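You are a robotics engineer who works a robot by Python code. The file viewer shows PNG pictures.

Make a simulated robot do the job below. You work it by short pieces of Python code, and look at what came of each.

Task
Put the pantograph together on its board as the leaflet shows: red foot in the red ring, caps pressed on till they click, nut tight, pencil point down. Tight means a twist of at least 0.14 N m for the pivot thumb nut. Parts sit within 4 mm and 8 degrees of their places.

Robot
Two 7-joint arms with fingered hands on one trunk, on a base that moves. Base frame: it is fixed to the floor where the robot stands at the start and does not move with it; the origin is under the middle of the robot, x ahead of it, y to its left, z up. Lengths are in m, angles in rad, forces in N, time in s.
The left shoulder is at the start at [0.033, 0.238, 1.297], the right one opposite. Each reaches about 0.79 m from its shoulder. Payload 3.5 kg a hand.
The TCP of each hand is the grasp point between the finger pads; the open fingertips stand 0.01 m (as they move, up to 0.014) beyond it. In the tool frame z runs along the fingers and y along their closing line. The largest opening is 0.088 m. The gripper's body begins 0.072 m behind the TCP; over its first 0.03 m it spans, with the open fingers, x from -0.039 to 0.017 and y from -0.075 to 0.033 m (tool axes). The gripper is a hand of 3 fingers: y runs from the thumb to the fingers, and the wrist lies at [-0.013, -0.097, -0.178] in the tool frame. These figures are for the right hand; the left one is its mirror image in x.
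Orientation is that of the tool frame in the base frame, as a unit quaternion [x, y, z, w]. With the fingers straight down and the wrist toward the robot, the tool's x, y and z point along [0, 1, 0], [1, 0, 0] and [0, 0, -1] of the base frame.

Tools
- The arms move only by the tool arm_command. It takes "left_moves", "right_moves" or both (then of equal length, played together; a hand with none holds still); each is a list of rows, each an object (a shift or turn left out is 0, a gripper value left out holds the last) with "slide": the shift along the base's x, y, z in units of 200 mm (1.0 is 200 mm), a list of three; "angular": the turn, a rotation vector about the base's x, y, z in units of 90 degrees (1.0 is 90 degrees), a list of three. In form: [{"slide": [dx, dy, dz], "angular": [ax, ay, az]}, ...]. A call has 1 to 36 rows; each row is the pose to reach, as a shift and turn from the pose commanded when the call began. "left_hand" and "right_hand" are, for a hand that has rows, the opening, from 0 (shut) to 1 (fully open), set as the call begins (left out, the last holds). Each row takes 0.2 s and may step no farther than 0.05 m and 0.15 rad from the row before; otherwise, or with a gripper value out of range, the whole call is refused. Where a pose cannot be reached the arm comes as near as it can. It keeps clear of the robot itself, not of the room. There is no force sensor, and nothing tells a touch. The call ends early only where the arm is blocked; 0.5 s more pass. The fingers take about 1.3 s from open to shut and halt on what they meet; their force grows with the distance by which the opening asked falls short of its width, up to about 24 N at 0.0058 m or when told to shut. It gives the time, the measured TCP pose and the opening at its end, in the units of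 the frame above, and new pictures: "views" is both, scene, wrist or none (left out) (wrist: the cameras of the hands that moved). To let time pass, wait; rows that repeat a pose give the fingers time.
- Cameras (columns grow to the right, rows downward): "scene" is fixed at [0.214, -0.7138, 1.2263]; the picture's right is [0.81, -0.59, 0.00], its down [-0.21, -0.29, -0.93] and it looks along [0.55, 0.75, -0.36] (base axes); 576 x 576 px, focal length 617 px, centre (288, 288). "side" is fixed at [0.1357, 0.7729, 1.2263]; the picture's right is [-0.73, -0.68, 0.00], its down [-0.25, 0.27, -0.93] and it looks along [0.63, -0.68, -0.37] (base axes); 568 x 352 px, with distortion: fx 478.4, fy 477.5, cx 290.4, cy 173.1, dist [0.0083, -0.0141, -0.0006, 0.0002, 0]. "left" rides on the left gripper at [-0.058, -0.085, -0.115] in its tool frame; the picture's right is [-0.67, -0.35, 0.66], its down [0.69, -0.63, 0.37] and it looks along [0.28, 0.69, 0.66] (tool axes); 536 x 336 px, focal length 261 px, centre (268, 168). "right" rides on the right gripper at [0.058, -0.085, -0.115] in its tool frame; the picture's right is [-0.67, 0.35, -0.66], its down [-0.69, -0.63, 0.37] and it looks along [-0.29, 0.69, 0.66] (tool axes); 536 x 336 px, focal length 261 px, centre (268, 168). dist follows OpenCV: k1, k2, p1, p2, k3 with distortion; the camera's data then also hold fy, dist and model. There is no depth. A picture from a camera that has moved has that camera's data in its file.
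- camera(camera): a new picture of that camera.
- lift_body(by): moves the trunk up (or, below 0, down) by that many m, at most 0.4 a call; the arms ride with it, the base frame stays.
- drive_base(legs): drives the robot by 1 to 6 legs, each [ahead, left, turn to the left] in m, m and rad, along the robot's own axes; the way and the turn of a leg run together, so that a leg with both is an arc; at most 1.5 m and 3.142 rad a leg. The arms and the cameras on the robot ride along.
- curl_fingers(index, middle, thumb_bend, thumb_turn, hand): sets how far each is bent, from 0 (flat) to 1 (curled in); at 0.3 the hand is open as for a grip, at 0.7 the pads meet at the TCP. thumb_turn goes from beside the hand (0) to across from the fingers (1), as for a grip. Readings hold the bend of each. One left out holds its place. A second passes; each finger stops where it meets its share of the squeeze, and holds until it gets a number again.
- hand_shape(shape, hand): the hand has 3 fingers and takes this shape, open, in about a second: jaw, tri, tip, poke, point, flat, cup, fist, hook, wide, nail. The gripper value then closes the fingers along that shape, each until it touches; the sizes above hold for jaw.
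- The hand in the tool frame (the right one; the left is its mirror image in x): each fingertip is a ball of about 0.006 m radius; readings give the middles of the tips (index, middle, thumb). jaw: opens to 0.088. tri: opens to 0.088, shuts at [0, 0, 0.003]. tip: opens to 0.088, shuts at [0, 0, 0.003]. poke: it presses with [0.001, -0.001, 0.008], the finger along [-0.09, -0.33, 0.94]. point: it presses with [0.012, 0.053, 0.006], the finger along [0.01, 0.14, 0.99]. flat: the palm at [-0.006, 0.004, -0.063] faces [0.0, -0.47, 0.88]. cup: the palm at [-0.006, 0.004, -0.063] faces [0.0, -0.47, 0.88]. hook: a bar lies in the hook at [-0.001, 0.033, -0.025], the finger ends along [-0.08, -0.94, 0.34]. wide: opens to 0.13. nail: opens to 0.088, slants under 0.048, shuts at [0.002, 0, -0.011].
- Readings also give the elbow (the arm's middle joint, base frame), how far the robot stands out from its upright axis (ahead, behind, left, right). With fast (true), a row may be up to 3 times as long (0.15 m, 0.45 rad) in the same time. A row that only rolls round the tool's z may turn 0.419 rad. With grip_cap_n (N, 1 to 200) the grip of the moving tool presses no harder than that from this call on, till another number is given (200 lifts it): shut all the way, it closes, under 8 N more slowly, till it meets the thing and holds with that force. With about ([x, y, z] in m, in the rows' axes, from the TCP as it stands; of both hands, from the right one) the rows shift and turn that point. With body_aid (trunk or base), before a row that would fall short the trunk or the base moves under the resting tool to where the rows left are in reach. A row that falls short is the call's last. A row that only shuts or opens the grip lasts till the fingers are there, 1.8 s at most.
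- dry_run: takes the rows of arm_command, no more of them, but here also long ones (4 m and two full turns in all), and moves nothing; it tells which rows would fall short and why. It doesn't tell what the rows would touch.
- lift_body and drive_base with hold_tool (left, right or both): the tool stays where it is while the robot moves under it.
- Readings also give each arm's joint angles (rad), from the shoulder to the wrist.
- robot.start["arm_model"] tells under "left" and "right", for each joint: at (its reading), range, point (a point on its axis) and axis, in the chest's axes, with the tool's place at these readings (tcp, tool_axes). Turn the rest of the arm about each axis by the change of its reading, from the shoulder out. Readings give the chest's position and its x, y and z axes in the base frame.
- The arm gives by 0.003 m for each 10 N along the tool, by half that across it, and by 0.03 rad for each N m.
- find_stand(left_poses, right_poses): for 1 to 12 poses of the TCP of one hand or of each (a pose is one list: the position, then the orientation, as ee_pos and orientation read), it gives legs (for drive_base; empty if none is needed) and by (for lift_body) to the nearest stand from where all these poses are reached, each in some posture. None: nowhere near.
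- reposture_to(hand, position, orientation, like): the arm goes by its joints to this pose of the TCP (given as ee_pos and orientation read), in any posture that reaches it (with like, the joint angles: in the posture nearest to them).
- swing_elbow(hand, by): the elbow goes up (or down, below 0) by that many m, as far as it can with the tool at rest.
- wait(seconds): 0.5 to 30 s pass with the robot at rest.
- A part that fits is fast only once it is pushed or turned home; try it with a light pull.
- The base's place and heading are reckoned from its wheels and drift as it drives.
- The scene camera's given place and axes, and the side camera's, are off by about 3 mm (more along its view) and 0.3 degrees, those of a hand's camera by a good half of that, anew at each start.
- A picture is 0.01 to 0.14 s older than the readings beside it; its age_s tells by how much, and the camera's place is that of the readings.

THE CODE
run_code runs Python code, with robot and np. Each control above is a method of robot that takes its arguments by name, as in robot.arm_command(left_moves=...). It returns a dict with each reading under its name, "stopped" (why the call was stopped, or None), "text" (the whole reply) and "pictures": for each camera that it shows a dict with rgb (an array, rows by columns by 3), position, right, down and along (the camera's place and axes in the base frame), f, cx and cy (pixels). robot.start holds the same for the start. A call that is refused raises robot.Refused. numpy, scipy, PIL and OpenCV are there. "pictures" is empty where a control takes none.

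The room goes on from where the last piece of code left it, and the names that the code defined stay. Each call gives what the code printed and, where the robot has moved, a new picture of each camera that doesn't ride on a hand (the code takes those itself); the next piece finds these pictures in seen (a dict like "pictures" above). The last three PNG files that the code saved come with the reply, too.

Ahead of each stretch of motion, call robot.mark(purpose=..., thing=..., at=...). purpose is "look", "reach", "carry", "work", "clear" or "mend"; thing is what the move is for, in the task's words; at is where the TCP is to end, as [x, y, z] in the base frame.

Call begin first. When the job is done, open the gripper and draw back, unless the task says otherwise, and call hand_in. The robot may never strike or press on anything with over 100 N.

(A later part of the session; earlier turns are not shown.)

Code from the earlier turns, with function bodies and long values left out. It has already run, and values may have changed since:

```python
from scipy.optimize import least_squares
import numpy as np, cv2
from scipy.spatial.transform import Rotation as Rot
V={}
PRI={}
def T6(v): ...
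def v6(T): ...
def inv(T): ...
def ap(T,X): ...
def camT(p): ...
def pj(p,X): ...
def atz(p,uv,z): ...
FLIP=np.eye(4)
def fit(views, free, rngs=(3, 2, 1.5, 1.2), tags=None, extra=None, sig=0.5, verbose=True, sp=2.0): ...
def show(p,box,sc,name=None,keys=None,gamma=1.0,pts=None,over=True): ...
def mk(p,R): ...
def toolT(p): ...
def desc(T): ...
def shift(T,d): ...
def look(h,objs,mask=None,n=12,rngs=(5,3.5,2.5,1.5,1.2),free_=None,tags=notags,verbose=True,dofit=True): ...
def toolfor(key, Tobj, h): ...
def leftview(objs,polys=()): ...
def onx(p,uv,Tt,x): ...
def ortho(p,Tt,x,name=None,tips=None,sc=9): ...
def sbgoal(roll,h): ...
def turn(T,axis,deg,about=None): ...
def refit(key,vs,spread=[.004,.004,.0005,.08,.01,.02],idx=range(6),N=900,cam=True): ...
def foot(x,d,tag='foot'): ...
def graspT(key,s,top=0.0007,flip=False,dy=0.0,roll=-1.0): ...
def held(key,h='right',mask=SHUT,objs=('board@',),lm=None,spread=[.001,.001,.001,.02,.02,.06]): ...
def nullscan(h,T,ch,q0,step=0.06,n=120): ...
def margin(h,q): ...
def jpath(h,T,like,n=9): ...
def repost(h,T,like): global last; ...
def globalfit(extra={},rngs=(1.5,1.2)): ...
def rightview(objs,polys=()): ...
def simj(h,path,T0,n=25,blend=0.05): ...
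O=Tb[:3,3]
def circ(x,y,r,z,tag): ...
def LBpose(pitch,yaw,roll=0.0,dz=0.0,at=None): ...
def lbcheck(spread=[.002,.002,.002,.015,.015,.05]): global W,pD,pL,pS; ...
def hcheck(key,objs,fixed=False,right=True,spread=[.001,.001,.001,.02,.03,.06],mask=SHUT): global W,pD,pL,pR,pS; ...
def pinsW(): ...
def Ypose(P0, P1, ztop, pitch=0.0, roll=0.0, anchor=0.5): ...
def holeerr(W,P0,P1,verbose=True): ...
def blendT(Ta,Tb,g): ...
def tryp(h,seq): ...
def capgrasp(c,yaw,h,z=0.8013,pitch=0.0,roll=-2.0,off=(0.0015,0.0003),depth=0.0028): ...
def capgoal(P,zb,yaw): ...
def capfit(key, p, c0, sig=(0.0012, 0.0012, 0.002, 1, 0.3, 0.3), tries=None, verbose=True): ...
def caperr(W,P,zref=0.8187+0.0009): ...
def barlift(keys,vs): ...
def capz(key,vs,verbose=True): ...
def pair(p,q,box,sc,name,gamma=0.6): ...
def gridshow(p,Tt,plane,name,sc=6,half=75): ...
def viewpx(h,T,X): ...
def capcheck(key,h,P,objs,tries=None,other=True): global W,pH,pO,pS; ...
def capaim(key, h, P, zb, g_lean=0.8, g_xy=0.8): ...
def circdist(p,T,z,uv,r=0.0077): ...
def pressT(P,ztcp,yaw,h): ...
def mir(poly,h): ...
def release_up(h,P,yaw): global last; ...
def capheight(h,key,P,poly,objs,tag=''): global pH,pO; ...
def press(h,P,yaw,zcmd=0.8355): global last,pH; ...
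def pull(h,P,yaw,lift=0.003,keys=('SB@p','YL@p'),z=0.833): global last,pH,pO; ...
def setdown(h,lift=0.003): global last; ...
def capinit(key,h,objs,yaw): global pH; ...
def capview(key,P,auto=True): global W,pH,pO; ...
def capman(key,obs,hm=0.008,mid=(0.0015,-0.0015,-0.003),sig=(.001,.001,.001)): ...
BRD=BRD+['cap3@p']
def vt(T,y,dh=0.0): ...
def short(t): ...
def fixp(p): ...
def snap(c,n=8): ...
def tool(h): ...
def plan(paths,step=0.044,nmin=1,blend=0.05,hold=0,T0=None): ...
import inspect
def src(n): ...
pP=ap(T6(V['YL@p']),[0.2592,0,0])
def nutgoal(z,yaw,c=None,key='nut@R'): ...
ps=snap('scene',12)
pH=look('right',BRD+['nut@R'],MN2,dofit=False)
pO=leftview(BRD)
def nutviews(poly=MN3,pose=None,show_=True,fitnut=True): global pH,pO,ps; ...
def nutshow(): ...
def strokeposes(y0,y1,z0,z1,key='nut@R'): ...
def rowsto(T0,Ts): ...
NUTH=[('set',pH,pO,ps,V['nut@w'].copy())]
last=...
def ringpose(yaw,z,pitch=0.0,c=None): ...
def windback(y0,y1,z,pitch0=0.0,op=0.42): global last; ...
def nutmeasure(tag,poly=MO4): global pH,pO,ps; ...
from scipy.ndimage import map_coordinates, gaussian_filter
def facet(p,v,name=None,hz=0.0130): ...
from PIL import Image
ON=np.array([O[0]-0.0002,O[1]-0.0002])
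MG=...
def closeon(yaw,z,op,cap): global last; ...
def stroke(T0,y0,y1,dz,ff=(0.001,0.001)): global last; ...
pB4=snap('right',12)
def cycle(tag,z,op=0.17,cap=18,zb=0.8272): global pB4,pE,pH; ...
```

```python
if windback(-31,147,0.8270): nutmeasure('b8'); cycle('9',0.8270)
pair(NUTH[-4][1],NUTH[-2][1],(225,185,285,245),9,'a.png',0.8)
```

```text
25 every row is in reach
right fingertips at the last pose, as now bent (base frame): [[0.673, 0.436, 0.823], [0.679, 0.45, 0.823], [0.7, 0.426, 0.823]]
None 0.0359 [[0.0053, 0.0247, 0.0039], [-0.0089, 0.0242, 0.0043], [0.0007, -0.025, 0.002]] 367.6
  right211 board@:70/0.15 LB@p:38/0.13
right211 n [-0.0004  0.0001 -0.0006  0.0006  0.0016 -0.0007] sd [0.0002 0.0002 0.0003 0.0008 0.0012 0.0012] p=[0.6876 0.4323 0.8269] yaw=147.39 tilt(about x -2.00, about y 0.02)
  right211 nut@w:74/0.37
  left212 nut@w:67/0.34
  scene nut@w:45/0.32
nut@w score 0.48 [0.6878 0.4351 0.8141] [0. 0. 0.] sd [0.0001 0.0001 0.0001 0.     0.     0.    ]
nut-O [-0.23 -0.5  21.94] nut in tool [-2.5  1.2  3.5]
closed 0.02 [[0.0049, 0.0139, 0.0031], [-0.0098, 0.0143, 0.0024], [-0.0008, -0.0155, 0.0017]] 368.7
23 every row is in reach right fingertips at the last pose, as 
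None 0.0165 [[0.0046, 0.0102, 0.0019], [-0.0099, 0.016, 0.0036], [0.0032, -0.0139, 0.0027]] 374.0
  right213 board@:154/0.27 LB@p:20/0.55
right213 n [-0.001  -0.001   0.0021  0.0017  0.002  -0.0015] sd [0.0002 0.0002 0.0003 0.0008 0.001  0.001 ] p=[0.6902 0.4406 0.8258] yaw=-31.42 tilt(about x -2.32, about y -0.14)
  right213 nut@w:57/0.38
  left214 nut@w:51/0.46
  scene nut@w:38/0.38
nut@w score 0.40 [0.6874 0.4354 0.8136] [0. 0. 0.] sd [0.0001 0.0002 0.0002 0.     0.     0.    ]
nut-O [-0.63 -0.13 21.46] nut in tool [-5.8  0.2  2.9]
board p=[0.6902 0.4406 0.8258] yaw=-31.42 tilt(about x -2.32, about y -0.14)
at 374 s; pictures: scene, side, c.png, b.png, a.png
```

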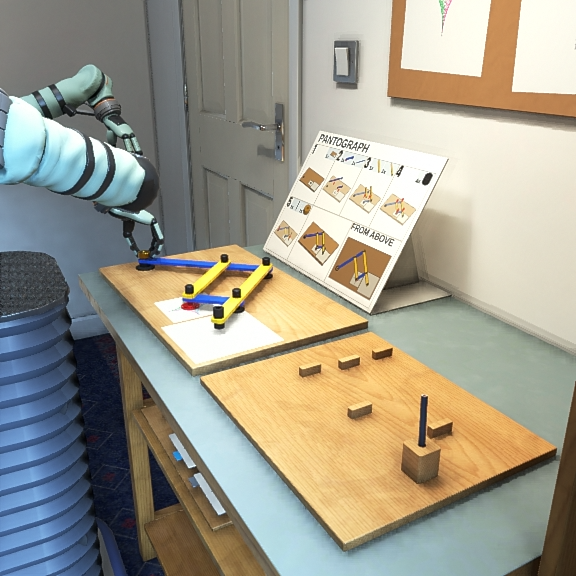

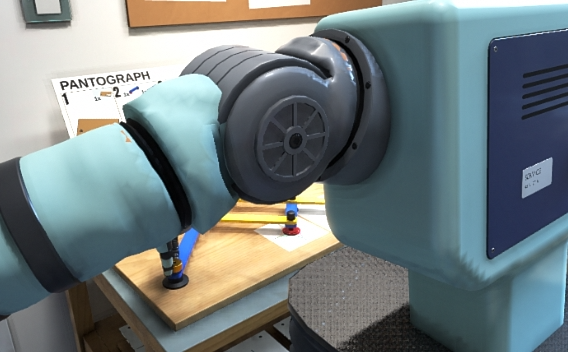

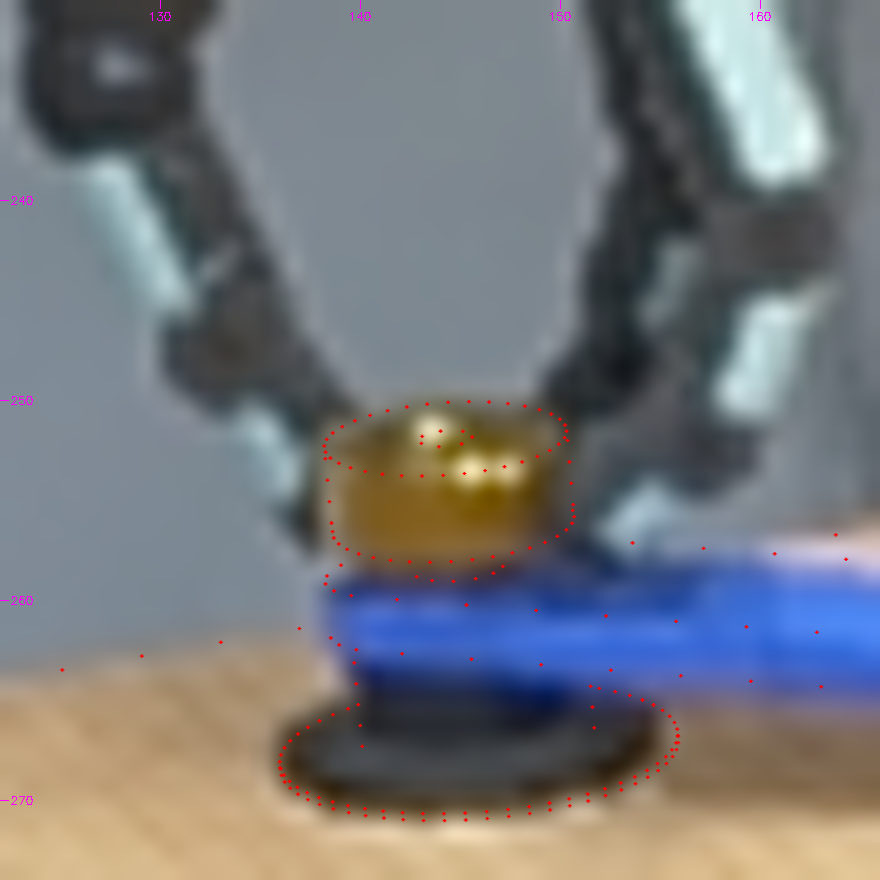

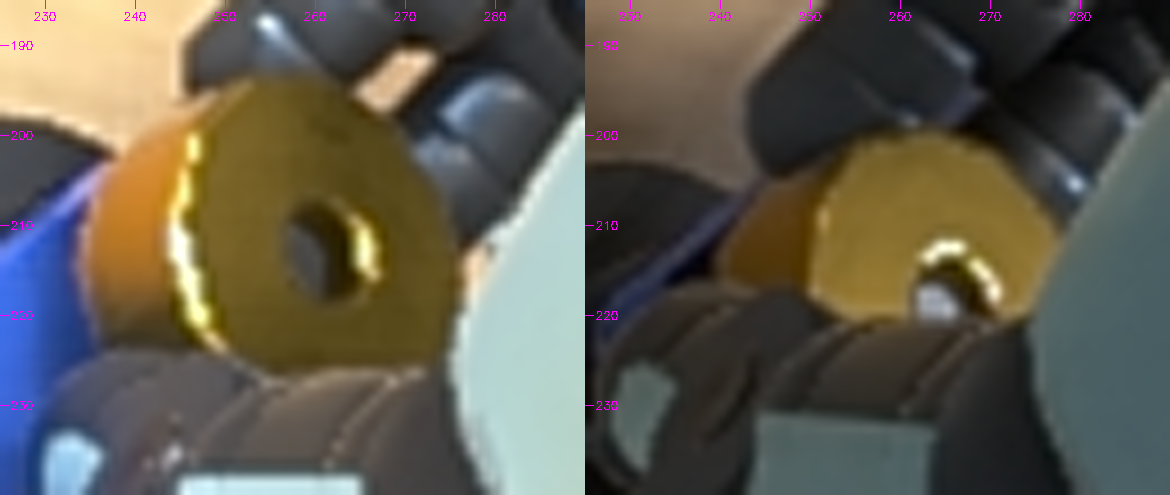

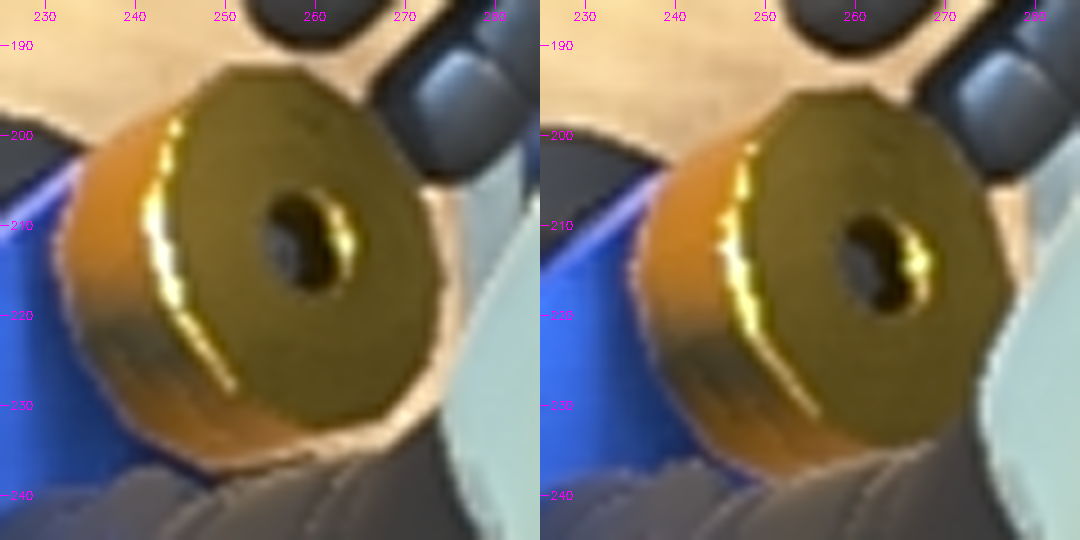

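```python
print(last['text'][:1500])
psA=NUTH[-2][3]; psB=NUTH[-1][3]
def shiftat(pa,pb,c,r=10):
    a=cv2.cvtColor(np.clip(pa['rgb'],0,255).astype(np.uint8),cv2.COLOR_RGB2GRAY).astype(np.float32); b=cv2.cvtColor(np.clip(pb['rgb'],0,255).astype(np.uint8),cv2.COLOR_RGB2GRAY).astype(np.float32)
    x,y=int(c[0]),int(c[1]); t=a[y-r:y+r,x-r:x+r]; W=np.array([[1,0,x-r],[0,1,y-r]],np.float32)
    try: cc,W=cv2.findTransformECC(t,b,W,cv2.MOTION_TRANSLATION,(3,200,1e-6),None,1); return np.round([W[0,2]-x+r,W[1,2]-y+r],2),round(cc,3)
    except Exception as e: return None
for n,c in dict(boardcorner_near=(194,372),corner_right=(365,324),corner_left=(103,272),hub=(145,268),T=(189,297),P=(218,318),C=(237,297),B=(266,266),A=(224,260),trayblock=(310,369)).items(): print(n,shiftat(psA,psB,c,8 if n!='hub' else 5))
pair(psA,psB,(90,235,290,385),3,'a.png',0.8)
pair(NUTH[-2][2],pO,(330,5,400,65),8,'b.png',0.8)
pair(NUTH[-3][1],pH,(190,170,300,270),5,'c.png',0.6)
```

```text
time: 374.0
left_ee_pos: [0.7679, 0.7138, 0.9603]
left_orientation: [0.985, 0.174, 0.001, 0.002]
left_grip_width: 0.0353
left_shape: jaw
left_bend: [0.54, 0.54, 0.55, 1.0]
left_fingertips: [[-0.005, 0.0243, 0.0032], [0.0087, 0.0245, 0.0026], [0.0, -0.0239, 0.0017]]
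left_joint angles: [0.175, 1.274, 0.349, 1.597, 2.447, -1.929, -0.367]
left_elbow: [0.4692, 0.8125, 1.0515]
right_ee_pos: [0.6881, 0.4409, 0.8257]
right_orientation: [0.869, 0.494, 0.009, 0.017]
right_grip_width: 0.0165
right_shape: jaw
right_bend: [0.68, 0.61, 0.62, 1.0]
right_fingertips: [[0.0046, 0.0102, 0.0019], [-0.0099, 0.016, 0.0036], [0.0032, -0.0139, 0.0027]]
right_joint angles: [1.431, -0.272, -1.368, 1.213, 1.466, -2.395, 2.969]
right_elbow: [0.5738, 0.1939, 1.0238]
right joints allow a turn about the tool's z of: [0.0, -3.142]
trunk travel left (down, up): [-0.214, 0.241]
robot x, y, heading: [0.2878, 0.3043, -0.154]
stands out: [0.454, 0.265, 0.629, 0.315]
chest position: [0.3069, 0.3055, 1.1375]
chest axes: [[0.9758, -0.1528, -0.1561], [0.154, 0.9881, -0.0045], [0.1549, -0.0197, 0.9877]]
boardcorner_near (array([0.36, 0.31], dtype=float32), 0.976)
corner_right (array([0.2, 0.1], dtype=float32), 0.995)
corner_left (array([-0.67,  0.34], dtype=float32), 0.927)
hub (array([-0.3 ,  0.22], dtype=float32), 0.992)
T (array([-0.08,  0.28], dtype=float32), 0.974)
P (array([0.06, 0.25], dtype=float32), 0.99)
C (array([0.07, 0.21], dtype=float32), 0.994)
B (array([-0.33,  0.12], dtype=float32), 0.985)
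A (array([-0.39,  0.22], dtype=float32), 0.978)
trayblock (array([ 0.01, -0.01], dtype=float32), 1.0)
at 374 s; pictures: a.png, b.png, c.png
```

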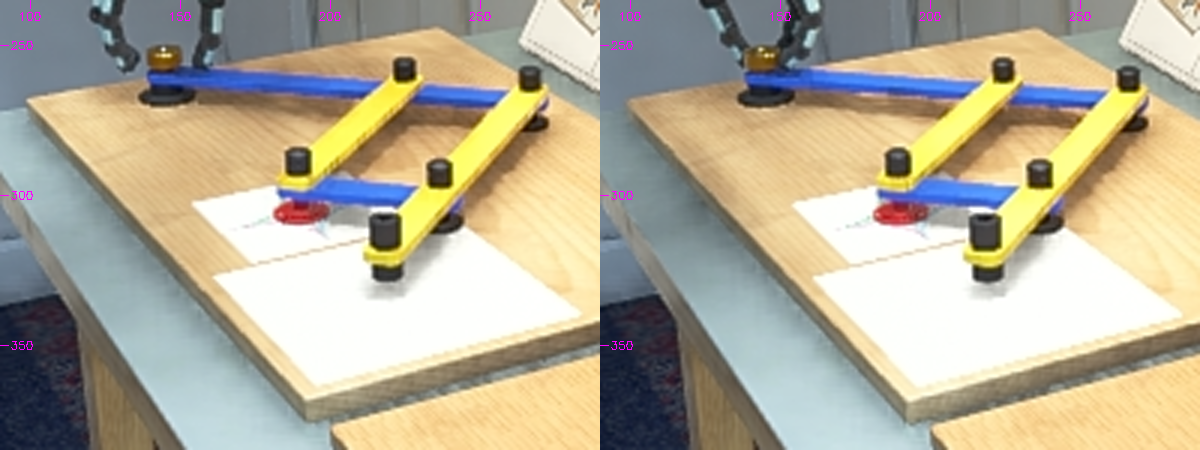

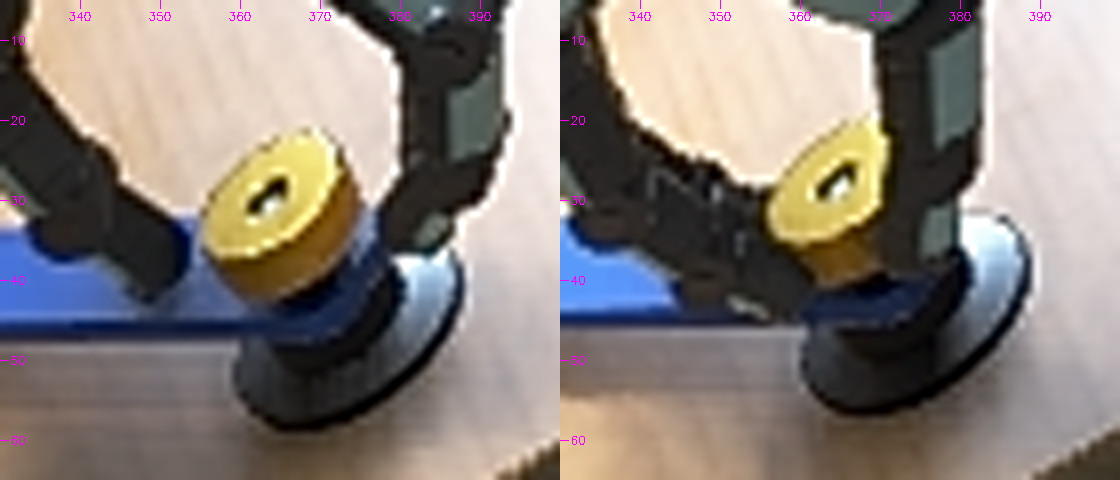

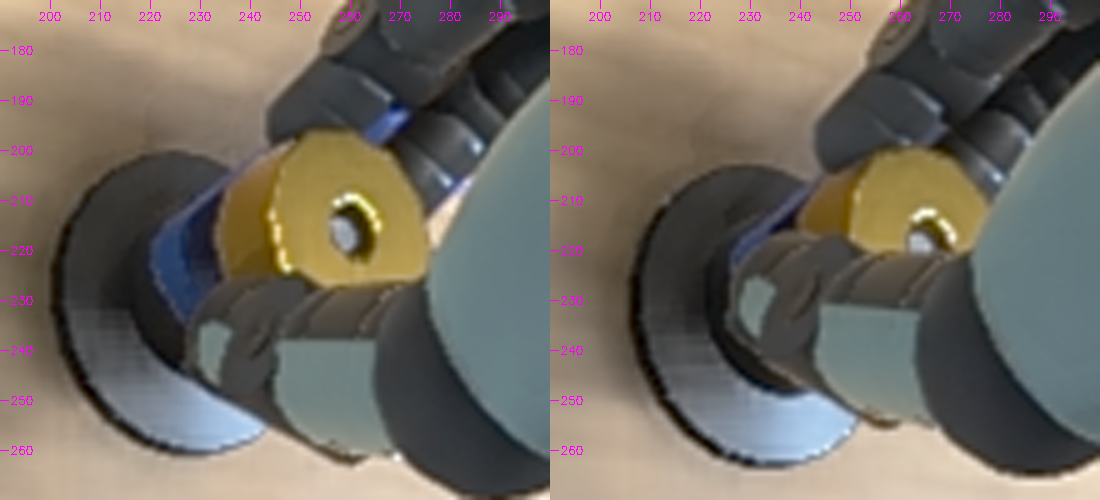

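```python
ok=windback(-31,147,0.8268)
ps=snap('scene',24); ps['cam']='scene'; ps['objs']=BRD+['nut@w']; ps['mask']=np.zeros((576,576),bool)
def boardshift(pa,pb):
    Tb=T6(V['board@']); obs=[]
    P3=[atz(pa,c,z) for c,z in [((194,372),0.788),((365,324),0.788),((103,272),0.788),((145,268),0.795),((189,297),0.812),((218,318),0.818),((237,297),0.815),((266,266),0.818),((224,260),0.822),((163,329),0.793),((281,339),0.793),((156,302),0.793),((196,361),0.793),((235,246),0.792)]]
    for X in P3:
        X=np.array(X); c=pj(pa,X); r=shiftat(pa,pb,np.round(c),7)
        if r is not None and r[1]>0.9: obs.append((X,r[0]))
    c0=np.array([0.75,0.25,0])
    def rs_(x):
        R=Rot.from_euler('z',x[2]).as_matrix(); return np.concatenate([pj(pa,c0+R@(X-c0)+[x[0],x[1],0])-pj(pa,X)-d for X,d in obs])
    r=least_squares(rs_,np.zeros(3),x_scale=[.001,.001,.003],loss='soft_l1',f_scale=0.08,diff_step=None); x=r.x
    M=mk(c0+[x[0],x[1],0]-Rot.from_euler('z',x[2]).as_matrix()@c0,Rot.from_euler('z',x[2]).as_matrix())
    print('n',len(obs),'shift mm',np.round(x[:2]*1000,2),'deg',round(np.degrees(x[2]),3),'rms px',np.round(np.std(rs_(x)),3),'O moves',np.round((ap(M,O)-O)*1000,2)); return M
M1=boardshift(psA,ps); M0=boardshift(NUTH[0][3],psA)
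```

```text
25 every row is in reach
right fingertips at the last pose, as now bent (base frame): [[0.674, 0.434, 0.825], [0.677, 0.45, 0.823], [0.694, 0.423, 0.824]
None 0.0351 [[0.0054, 0.0238, 0.0041], [-0.0095, 0.0231, 0.003], [0.0013, -0.0246, 0.0027]] 380.4
n 14 shift mm [-0.95 -0.93] deg 0.208 rms px 0.091 O moves [-1.62 -1.16  0.  ]
n 14 shift mm [ 0.06 -0.1 ] deg -0.004 rms px 0.033 O moves [ 0.08 -0.1  -0.  ]
at 380 s; pictures: scene, side
```

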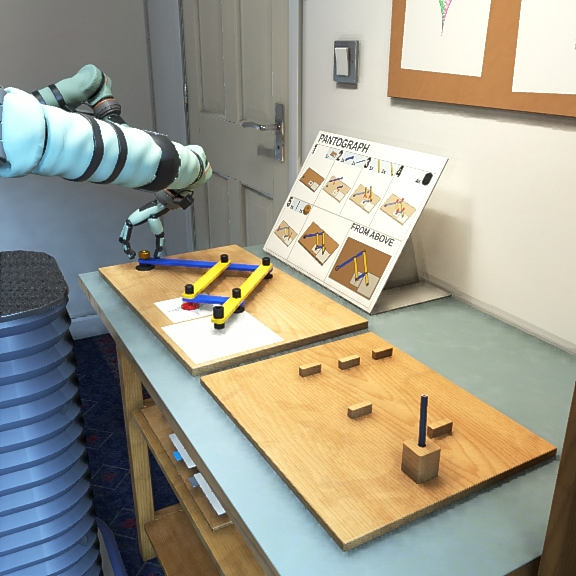

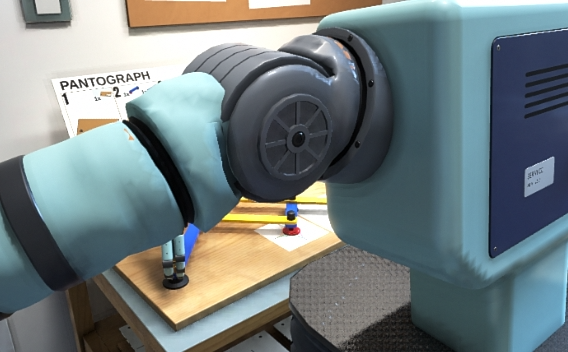

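```python
def applyshift(M):
    global O,ON,pP
    for k in BRD+['nut@w']:
        V[k]=v6(M@T6(V[k]))
        if k in PRI: PRI[k]=(V[k].copy(),PRI[k][1])
    O=ap(M,O); ON=ap(M,[ON[0],ON[1],0.8])[:2]; pP=ap(M,pP)
applyshift(M1); psRef=ps
nutmeasure('b9')
pair(NUTH[-3][1],pH,(225,185,285,245),9,'a.png',0.8); pair(NUTH[-3][3],ps,(130,243,160,272),18,'c.png',0.7)
print([(t,round((v[2]-0.7921)*1000,2)) for t,_,_,_,v in NUTH if t[0]=='b'])
```

```text
right215 board@:68/0.19 LB@p:37/0.13
right215 n [ 0.0007  0.0007 -0.0006  0.0005  0.0022 -0.0012] sd [0.0002 0.0002 0.0003 0.0008 0.0012 0.0012] p=[0.6857 0.4316 0.8271] yaw=147.36 tilt(about x -1.73, about y 0.11)
  right215 nut@w:76/0.44
  left216 nut@w:66/0.31
  scene nut@w:47/0.30
nut@w score 0.48 [0.686  0.434  0.8138] [0. 0. 0.] sd [0.0001 0.0001 0.0001 0.     0.     0.    ]
nut-O [-0.45 -0.42 21.62] nut in tool [-2.2  1.   4. ]
[('b1', np.float64(25.45)), ('b2', np.float64(25.02)), ('b3', np.float64(24.64)), ('b4', np.float64(24.16)), ('b5', np.float64(23.68)), ('b6', np.float64(22.97)), ('b7', np.float64(22.67)), ('b8', np.float64(21.98)), ('b9', np.float64(21.67))]
at 380 s; pictures: b.png, a.png, c.png
```

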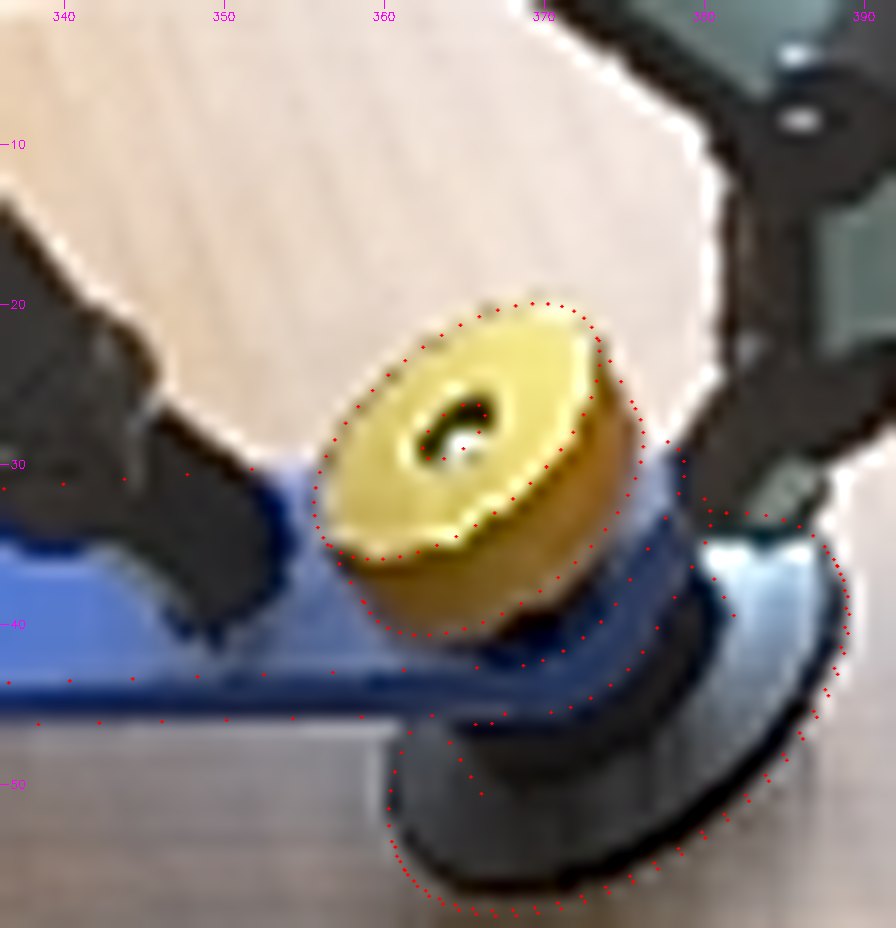

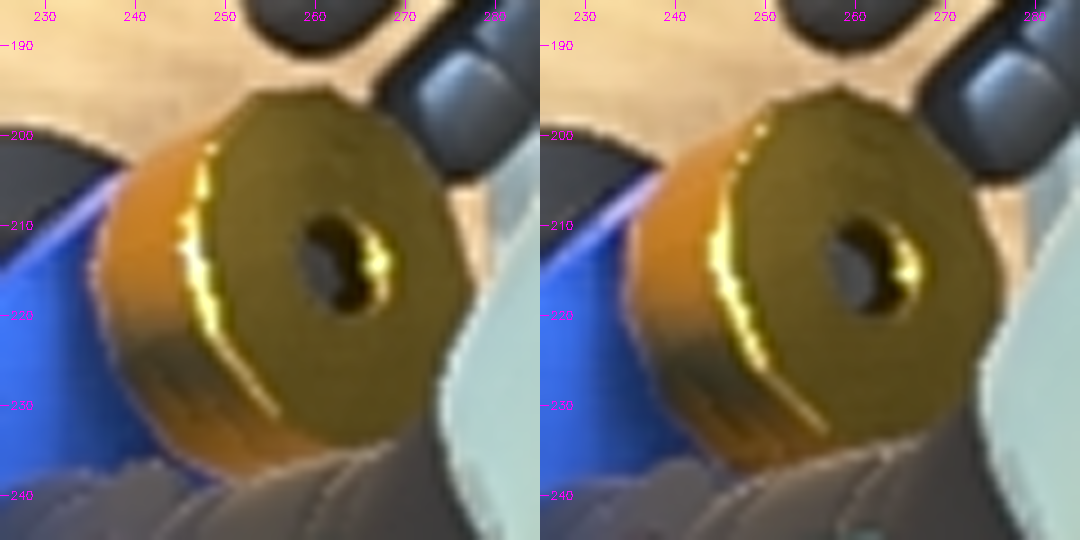

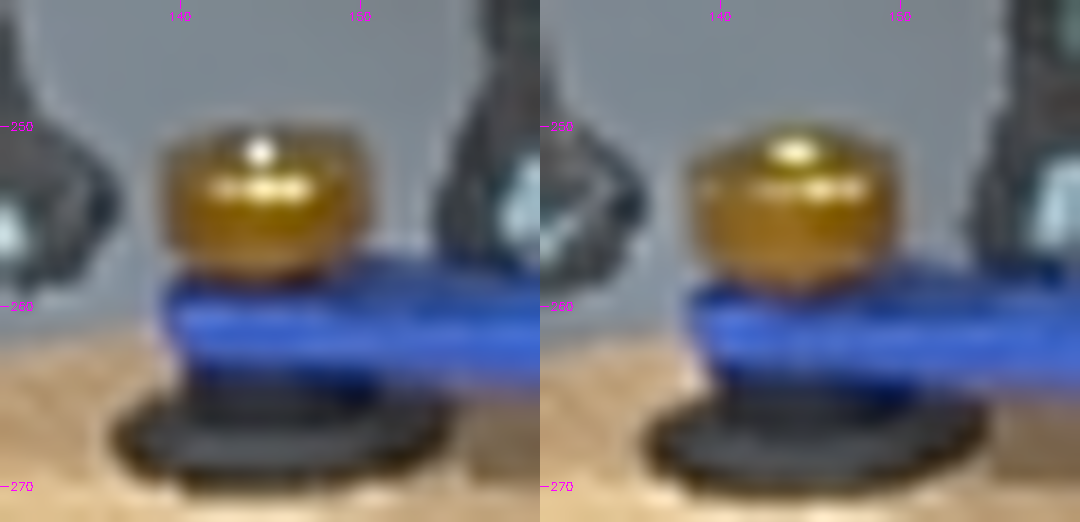

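```python
def facet2(p,v,name=None):
    T=T6(np.r_[v[:3],0,0,0]); im=p['rgb'].astype(float); Tc=camT(p); c=Tc[:3,3]-v[:3]; a0=np.arctan2(c[1],c[0]); rr=np.arange(0.0100,0.0146,0.00005)
    sets=[]; pics=[]
    for hz,th in ((0.0130,a0+np.pi+np.radians(np.arange(-84,85,2.0))),(0.0041,a0+np.radians(np.arange(-78,79,2.0)))):
        re=[];w=[];S=[]
        for t in th:
            P=np.array([pj(p,ap(T,[r*np.cos(t),r*np.sin(t),hz])) for r in rr[[0,-1]]]); uv=P[0]+(P[1]-P[0])*np.linspace(0,1,len(rr))[:,None]
            s=np.stack([map_coordinates(im[...,ch],[uv[:,1],uv[:,0]],order=3,mode='nearest') for ch in range(3)],1); S.append(s)
            ci=s[:14].mean(0); co=s[-14:].mean(0); d=co-ci; L=np.linalg.norm(d); x=(s-ci)@d/L**2
            j=np.where((x[:-1]<0.5)&(x[1:]>=0.5))[0]
            gold=ci[0]>1.5*ci[2]+8 and ci[0]>45
            if len(j)!=1 or L<60 or not gold: re.append(0.0122); w.append(0); continue
            j=j[0]; re.append(rr[j]+(0.5-x[j])/(x[j+1]-x[j])*0.00005); w.append(1.0 if abs(re[-1]-0.0122)<0.001 else 0)
        sets.append((th,np.array(re),np.array(w))); pics.append(np.array(S))
    sc=[]
    for ph in np.radians(np.arange(0,30,0.5)):
        tot=0;n=0
        for th,re,w in sets:
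            if w.sum()<12: continue
            d=(th-ph)%(np.pi/6)-np.pi/12; pol=0.0124*np.cos(np.pi/12)/np.cos(d); pol-=pol.mean()
            y=re-0.85*pol; K=np.exp(-0.5*((th[:,None]-th[None,:])/np.radians(13))**2)*w[None,:]; r_=y-(K@y)/(K.sum(1)+1e-9)
            tot+=np.sum(w*np.log1p((r_/0.0001)**2)); n+=w.sum()
        sc.append(tot/max(n,1))
    sc=np.array(sc); ph=np.argmin(sc)*0.5
    out=[]
    for (th,re,w),S in zip(sets,pics):
        im2=cv2.resize(np.clip(S.transpose(1,0,2),0,255).astype(np.uint8),None,fx=6,fy=1,interpolation=cv2.INTER_LINEAR).copy()
        for i,t in enumerate(th):
            if w[i]: cv2.circle(im2,(i*6+3,int((re[i]-rr[0])/0.00005)),1,(255,0,0),-1)
            if abs(((np.degrees(t)-ph+15)%30)-15)<=1: cv2.line(im2,(i*6+3,0),(i*6+3,20),(0,255,0),1)
        out.append(im2)
    return ph,round(sc.min(),2),round(sc.max(),2),np.hstack(out)
ims=[]
for tag,p,_,_,v in NUTH:
    if tag[0] in 'bs' and tag not in('set','s1'):
        r=facet2(p,v); print(tag,r[:3],end=' | ')
        if tag[0]=='b': ims.append(r[3])
Image.fromarray(np.vstack(ims)).save('a.png')
```

```text
b1 (np.float64(16.0), np.float64(1.02), np.float64(1.49)) | s2 (np.float64(0.0), np.float64(0.85), np.float64(1.53)) | b2 (np.float64(26.5), np.float64(1.01), np.float64(1.39)) | s3 (np.float64(1.5), np.float64(0.84), np.float64(1.58)) | b3 (np.float64(6.0), np.float64(0.81), np.float64(1.34)) | s4 (np.float64(5.0), np.float64(0.86), np.float64(1.5)) | b4 (np.float64(3.5), np.float64(0.91), np.float64(1.26)) | s5 (np.float64(1.5), np.float64(1.09), np.float64(1.55)) | b5 (np.float64(1.5), np.float64(0.71), np.float64(1.42)) | s6 (np.float64(27.5), np.float64(1.08), np.float64(1.58)) | b6 (np.float64(25.0), np.float64(1.18), np.float64(1.59)) | s7 (np.float64(25.0), np.float64(0.86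), np.float64(1.6)) | b7 (np.float64(22.5), np.float64(0.9), np.float64(1.22)) | s8 (np.float64(28.5), np.float64(0.99), np.float64(1.72)) | b8 (np.float64(0.5), np.float64(1.05), np.float64(1.41)) | s9 (np.float64(8.0), np.float64(0.61), np.float64(1.68)) | b9 (np.float64(6.0), np.float64(1.11), np.float64(1.6)) |
at 380 s; pictures: a.png
```

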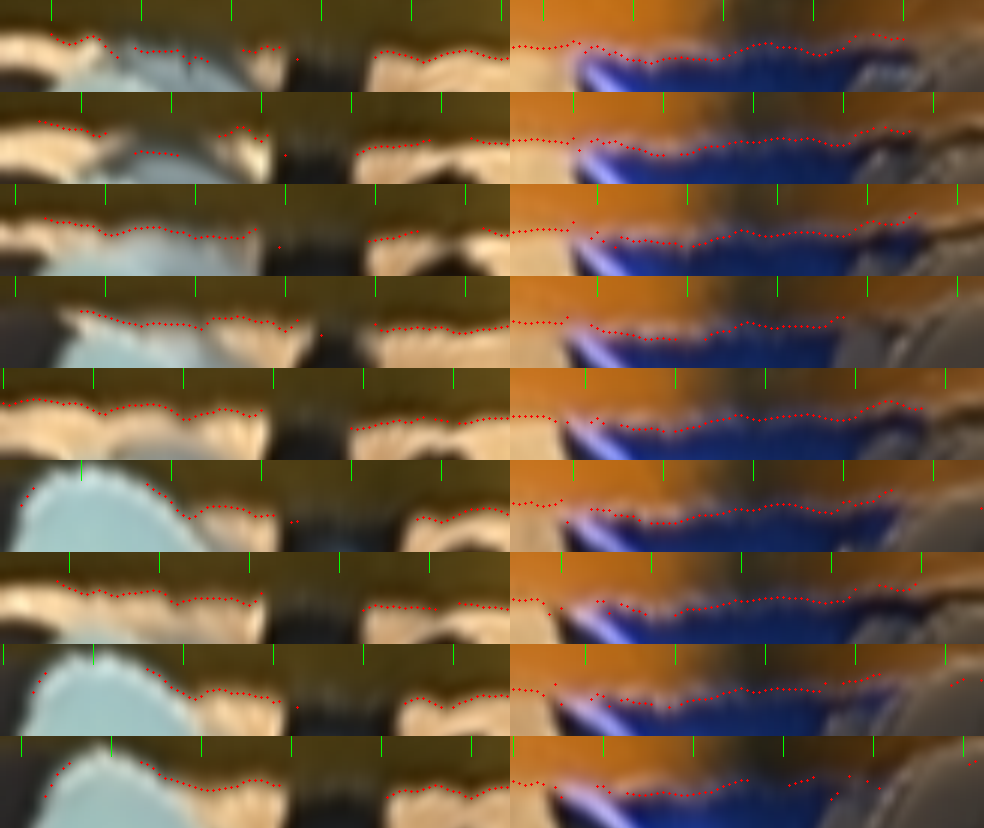

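```python
s_=inspect.getsource(facet2).replace("def facet2(p,v,name=None):","def facet3(p,v,N=12):\n    PER=360/N").replace("np.arange(0,30,0.5)","np.arange(0,PER,0.5)").replace("(th-ph)%(np.pi/6)-np.pi/12","(th-ph)%(2*np.pi/N)-np.pi/N").replace("np.cos(np.pi/12)","np.cos(np.pi/N)").replace("((np.degrees(t)-ph+15)%30)-15","((np.degrees(t)-ph+PER/2)%PER)-PER/2")
exec(s_)
for N in (11,12,13,14,15,16):
    rs_=[(tag,facet3(p,v,N)[:3]) for tag,p,_,_,v in NUTH if tag[0] in 'bs' and tag not in('set','s1')]
    print(N,round(np.mean([r[1][1] for r in rs_]),3),[(t,float(r[0])) for t,r in rs_])
```

```text
11 1.066 [('b1', 32.0), ('s2', 32.0), ('b2', 30.0), ('s3', 2.5), ('b3', 0.0), ('s4', 6.0), ('b4', 21.5), ('s5', 2.0), ('b5', 30.0), ('s6', 31.0), ('b6', 26.5), ('s7', 28.0), ('b7', 32.5), ('s8', 31.5), ('b8', 21.5), ('s9', 12.0), ('b9', 29.5)]
12 0.934 [('b1', 16.0), ('s2', 0.0), ('b2', 26.5), ('s3', 1.5), ('b3', 6.0), ('s4', 5.0), ('b4', 3.5), ('s5', 1.5), ('b5', 1.5), ('s6', 27.5), ('b6', 25.0), ('s7', 25.0), ('b7', 22.5), ('s8', 28.5), ('b8', 0.5), ('s9', 8.0), ('b9', 6.0)]
13 0.955 [('b1', 5.5), ('s2', 25.5), ('b2', 13.0), ('s3', 1.0), ('b3', 19.0), ('s4', 4.0), ('b4', 12.5), ('s5', 24.5), ('b5', 17.5), ('s6', 23.5), ('b6', 11.5), ('s7', 21.0), ('b7', 11.0), ('s8', 23.5), ('b8', 10.5), ('s9', 6.0), ('b9', 19.5)]
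14 1.036 [('b1', 16.0), ('s2', 17.5), ('b2', 18.0), ('s3', 1.5), ('b3', 18.0), ('s4', 3.0), ('b4', 2.5), ('s5', 20.5), ('b5', 16.5), ('s6', 21.5), ('b6', 14.5), ('s7', 15.0), ('b7', 16.5), ('s8', 21.5), ('b8', 0.0), ('s9', 4.5), ('b9', 2.0)]
15 1.068 [('b1', 2.5), ('s2', 12.5), ('b2', 15.5), ('s3', 1.0), ('b3', 14.0), ('s4', 3.0), ('b4', 19.0), ('s5', 15.5), ('b5', 16.0), ('s6', 20.0), ('b6', 6.5), ('s7', 10.0), ('b7', 18.5), ('s8', 19.5), ('b8', 17.0), ('s9', 5.0), ('b9', 17.0)]
16 1.072 [('b1', 12.0), ('s2', 0.0), ('b2', 13.0), ('s3', 0.0), ('b3', 19.0), ('s4', 8.5), ('b4', 2.0), ('s5', 12.5), ('b5', 7.0), ('s6', 22.0), ('b6', 3.0), ('s7', 16.5), ('b7', 1.0), ('s8', 18.5), ('b8', 2.0), ('s9', 5.0), ('b9', 7.0)]
at 380 s; pictures: none, as the robot has not moved
```

```python
ON=V['nut@w'][:2]+[0.0001,0.0002]
def quick(tag):
    global pH
    pH=look('right',BRD+['nut@w'],MG,tags=lambda k,t:t!='stud' and k!='nut@w',rngs=(4,3,2,1.2),verbose=False)
    v=V['nut@w'].copy(); fit([pH],{'nut@w':[0,1]},rngs=(2,1.5,1.2),tags=lambda k,t:k=='nut@w',verbose=False); v2=V['nut@w'].copy(); V['nut@w']=v
    r=facet3(pH,v2); print(tag,'phase',r[:3],'nut in tool',np.round(ap(inv(toolT(pH)),v2[:3]+[0,0,0.0094])*1000,1),'joints',last['right_joint angles']); SN.append((tag,pH,r[3],snap('scene',12)))
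SN=[]
robot.mark(purpose='work',thing='pivot thumb nut',at=[float(v) for v in ringpose(90,0.827,c=ON)[:3,3]])
Tc=closeon(147.3,0.8268,0.12,24); quick('closed')
stroke(toolT(pH),147.3,127.3,0.0,ff=(0,0)); quick('-20')
pair(SN[0][1],SN[1][1],(225,185,290,240),9,'b.png',0.8); Image.fromarray(np.vstack([s[2] for s in SN])).save('a.png')
```

```text
closed 0.0163 [[0.0048, 0.0123, 0.0022], [-0.0089, 0.015, 0.0021], [0.001, -0.0139, 0.0017]] 381.9
right217 n [ 0.     -0.0002 -0.0014  0.0008  0.0016 -0.0004] sd [0.0002 0.0002 0.0003 0.0008 0.0012 0.0012] p=[0.6856 0.4308 0.8267] yaw=147.10 tilt(about x -1.57, about y 0.10)
closed phase (np.float64(13.5), np.float64(1.39), np.float64(1.69)) nut in tool [-2.8  1.5  3.5] joints [1.539, -0.148, -1.311, 0.695, 2.536, -1.724, -1.168]
3 every row is in reach right fingertips at the last pose, as 
None 0.0151 [[0.0052, 0.0114, 0.0031], [-0.0091, 0.0159, 0.0027], [-0.0026, -0.0142, 0.0022]] 383.0
right218 n [ 0.0001  0.0002 -0.0009 -0.0014 -0.0015  0.0011] sd [0.0002 0.0002 0.0003 0.0009 0.0011 0.0013] p=[0.6834 0.4296 0.8268] yaw=127.65 tilt(about x -1.56, about y 0.15)
-20 phase (np.float64(10.5), np.float64(1.03), np.float64(1.27)) nut in tool [-4.8  1.7  3.7] joints [1.517, 0.037, -1.388, 1.035, 2.386, -1.325, -0.922]
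at 383 s; pictures: scene, side, b.png, a.png
```

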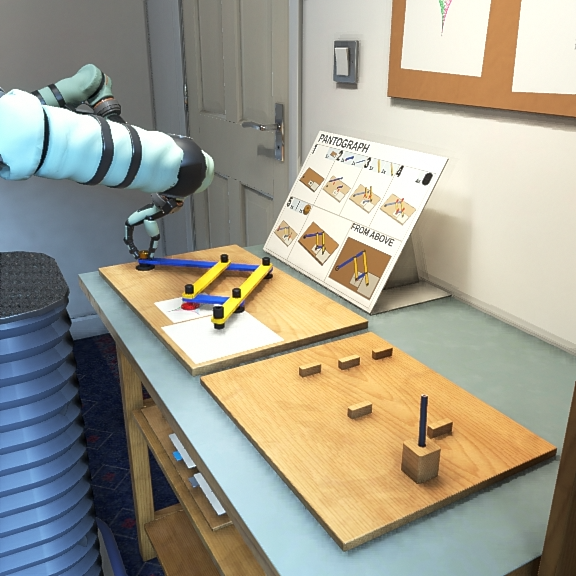

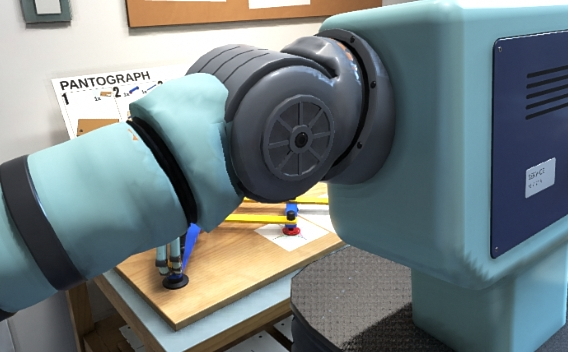

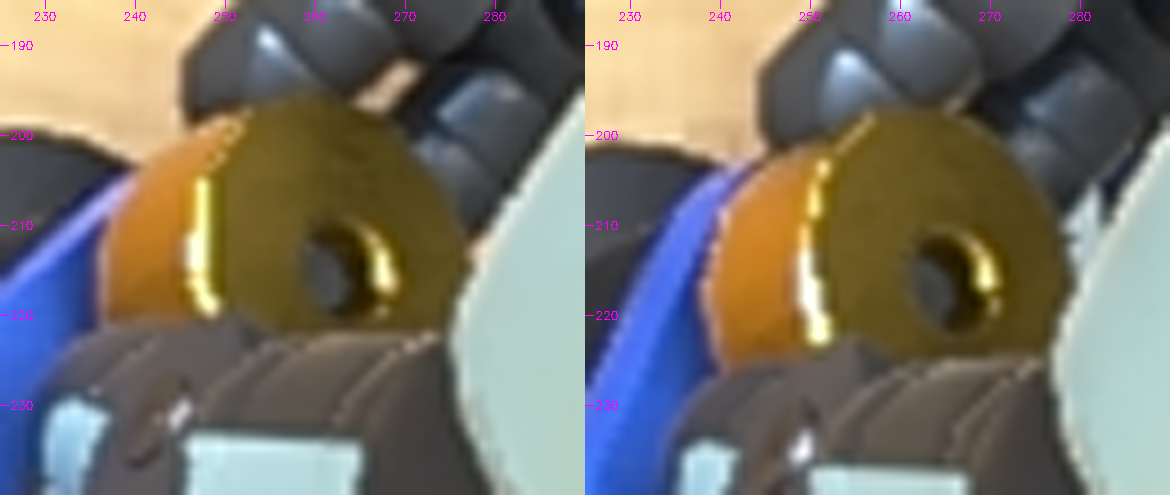

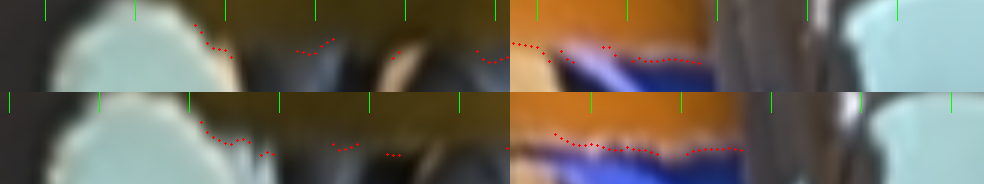

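```python
Ma=boardshift(psRef,SN[0][3]); Mb=boardshift(psRef,SN[1][3])
pair(psRef,SN[1][3],(90,235,380,385),2,'a.png',0.8)
pO2=leftview(BRD)
pair(NUTH[-1][2],pO2,(330,5,400,65),8,'b.png',0.8)
```

```text
n 14 shift mm [0.01 0.03] deg 0.003 rms px 0.023 O moves [0.   0.03 0.  ]
n 14 shift mm [-0.   -0.04] deg -0.023 rms px 0.08 O moves [ 0.08 -0.02  0.  ]
at 383 s; pictures: a.png, b.png
```

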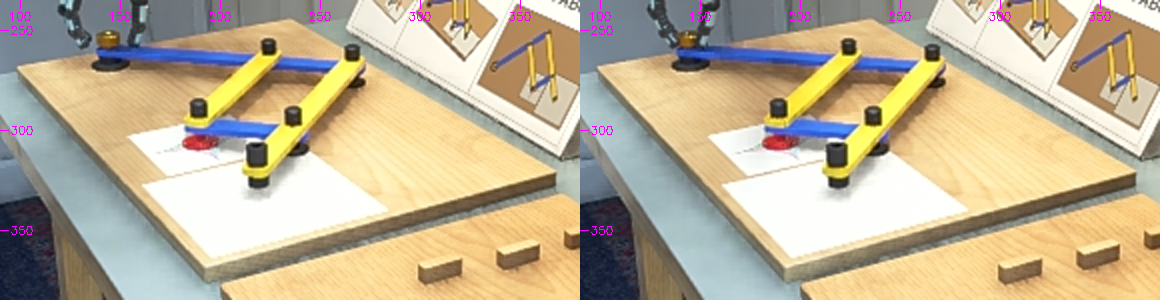

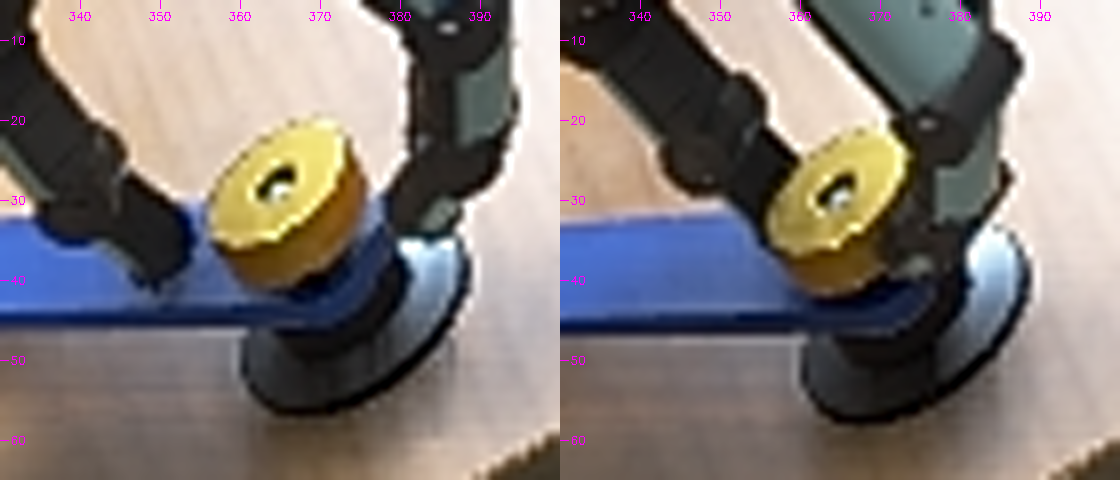

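```python
psN=snap('scene',24)
for n,c in dict(hub=(145,268),T=(189,297),Tfoot=(189,305),P=(218,318),C=(237,297),B=(266,266),A=(224,260),paper=(163,329),paper2=(156,302),corner=(194,372),corner_right=(365,324)).items(): print(n,shiftat(psRef,psN,c,7 if n!='hub' else 5))
pair(psRef,psN,(160,280,230,325),8,'a.png',0.9)
pd=snap('side',24); pd['cam']='side'; pd['objs']=BRD
show(pd,(250,195,330,260),12,'b.png')
print({k:V[k] for k in V if k.startswith('d_ring') or k.startswith('d_rr') or k in('d_rf','d_rH','d_rh')})
```

```text
hub (array([-0.16, -0.04], dtype=float32), 0.997)
T (array([-0.08, -0.01], dtype=float32), 0.989)
Tfoot (array([-0.2 , -0.07], dtype=float32), 0.99)
P (array([-0.03,  0.12], dtype=float32), 0.989)
C (array([ 0.02, -0.1 ], dtype=float32), 0.997)
B (array([ 0.03, -0.  ], dtype=float32), 0.998)
A (array([0.02, 0.01], dtype=float32), 0.994)
paper (array([-0.03, -0.02], dtype=float32), 0.994)
paper2 (array([ 0.03, -0.05], dtype=float32), 0.991)
corner (array([-0.05,  0.09], dtype=float32), 0.979)
corner_right (array([-0.06, -0.03], dtype=float32), 0.999)
{'d_rf': array([0.0128]), 'd_rH': array([0.0047]), 'd_rh': array([0.0031]), 'd_ringx': array([-0.0006]), 'd_ringy': array([-0.2397]), 'd_rr1': array([0.0167]), 'd_rr0': array([0.0131]), 'd_ringz': array([0.002])}
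at 383 s; pictures: a.png, b.png
```

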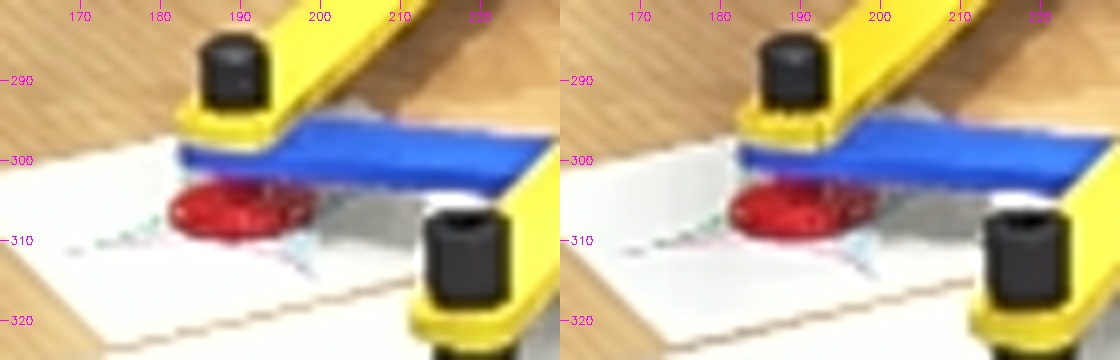

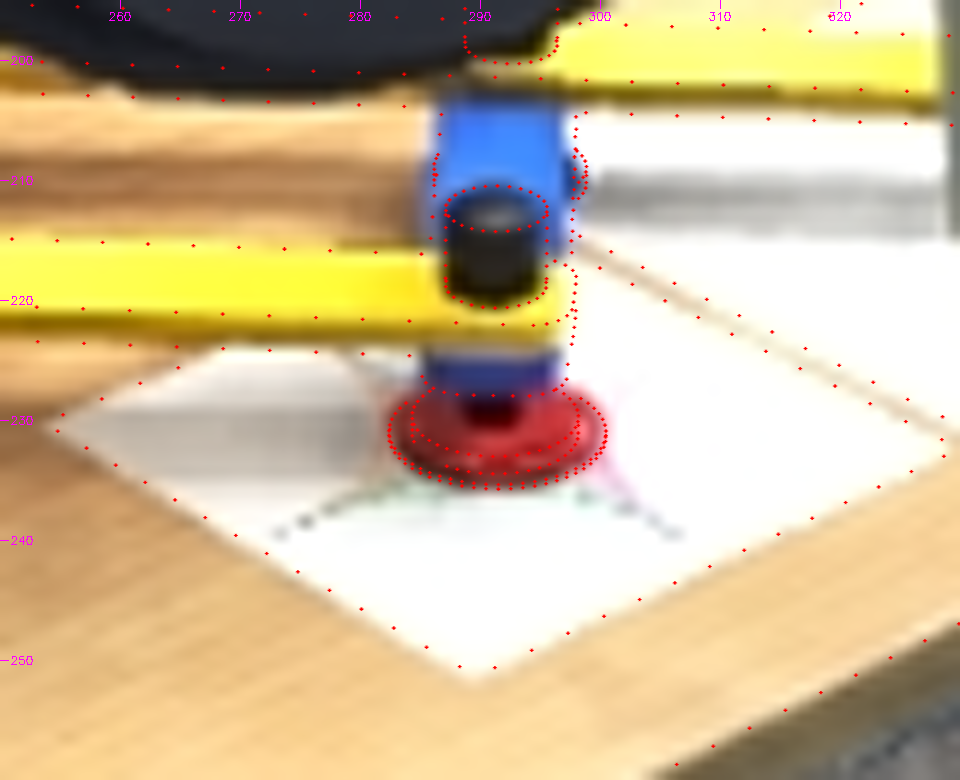

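```python
T0=toolT(pH); xw=T0[:3,0].copy(); xw[2]=0
Ts=[shift(turn(shift(T0,-xw*0.002*min(1,i/2)),[0,0,1],-22*i/3,[ON[0],ON[1],0.82]),[0,0,0]) for i in (1,2,3)]
last=robot.arm_command(right_moves=rowsto(T0,Ts)); print(last['stopped'],last['right_grip_width'],last['right_fingertips'],last['time'])
quick('-42'); boardshift(psRef,SN[-1][3])
pair(SN[1][1],SN[2][1],(225,185,290,240),9,'b.png',0.8); Image.fromarray(np.vstack([s[2] for s in SN])).save('a.png')
pO3=leftview(BRD); pair(pO2,pO3,(345,12,390,52),12,'c.png',1.3)
```

```text
None 0.0156 [[0.0049, 0.0104, 0.0019], [-0.0078, 0.0174, 0.0032], [-0.0051, -0.0142, 0.0028]] 384.1
right220 n [ 0.0002  0.002  -0.0002  0.0002 -0.001  -0.0009] sd [0.0003 0.0003 0.0006 0.0012 0.0013 0.0014] p=[0.6853 0.4324 0.8253] yaw=105.48 tilt(about x -1.48, about y 0.05)
-42 phase (np.float64(0.0), np.float64(0.0), np.float64(0.0)) nut in tool [-1.2  0.2  2.2] joints [1.552, 0.169, -1.503, 1.306, 2.124, -0.899, -0.548]
n 14 shift mm [2.14 1.22] deg -0.463 rms px 0.098 O moves [3.63 1.73 0.  ]
at 384 s; pictures: scene, side, b.png, a.png, c.png
```

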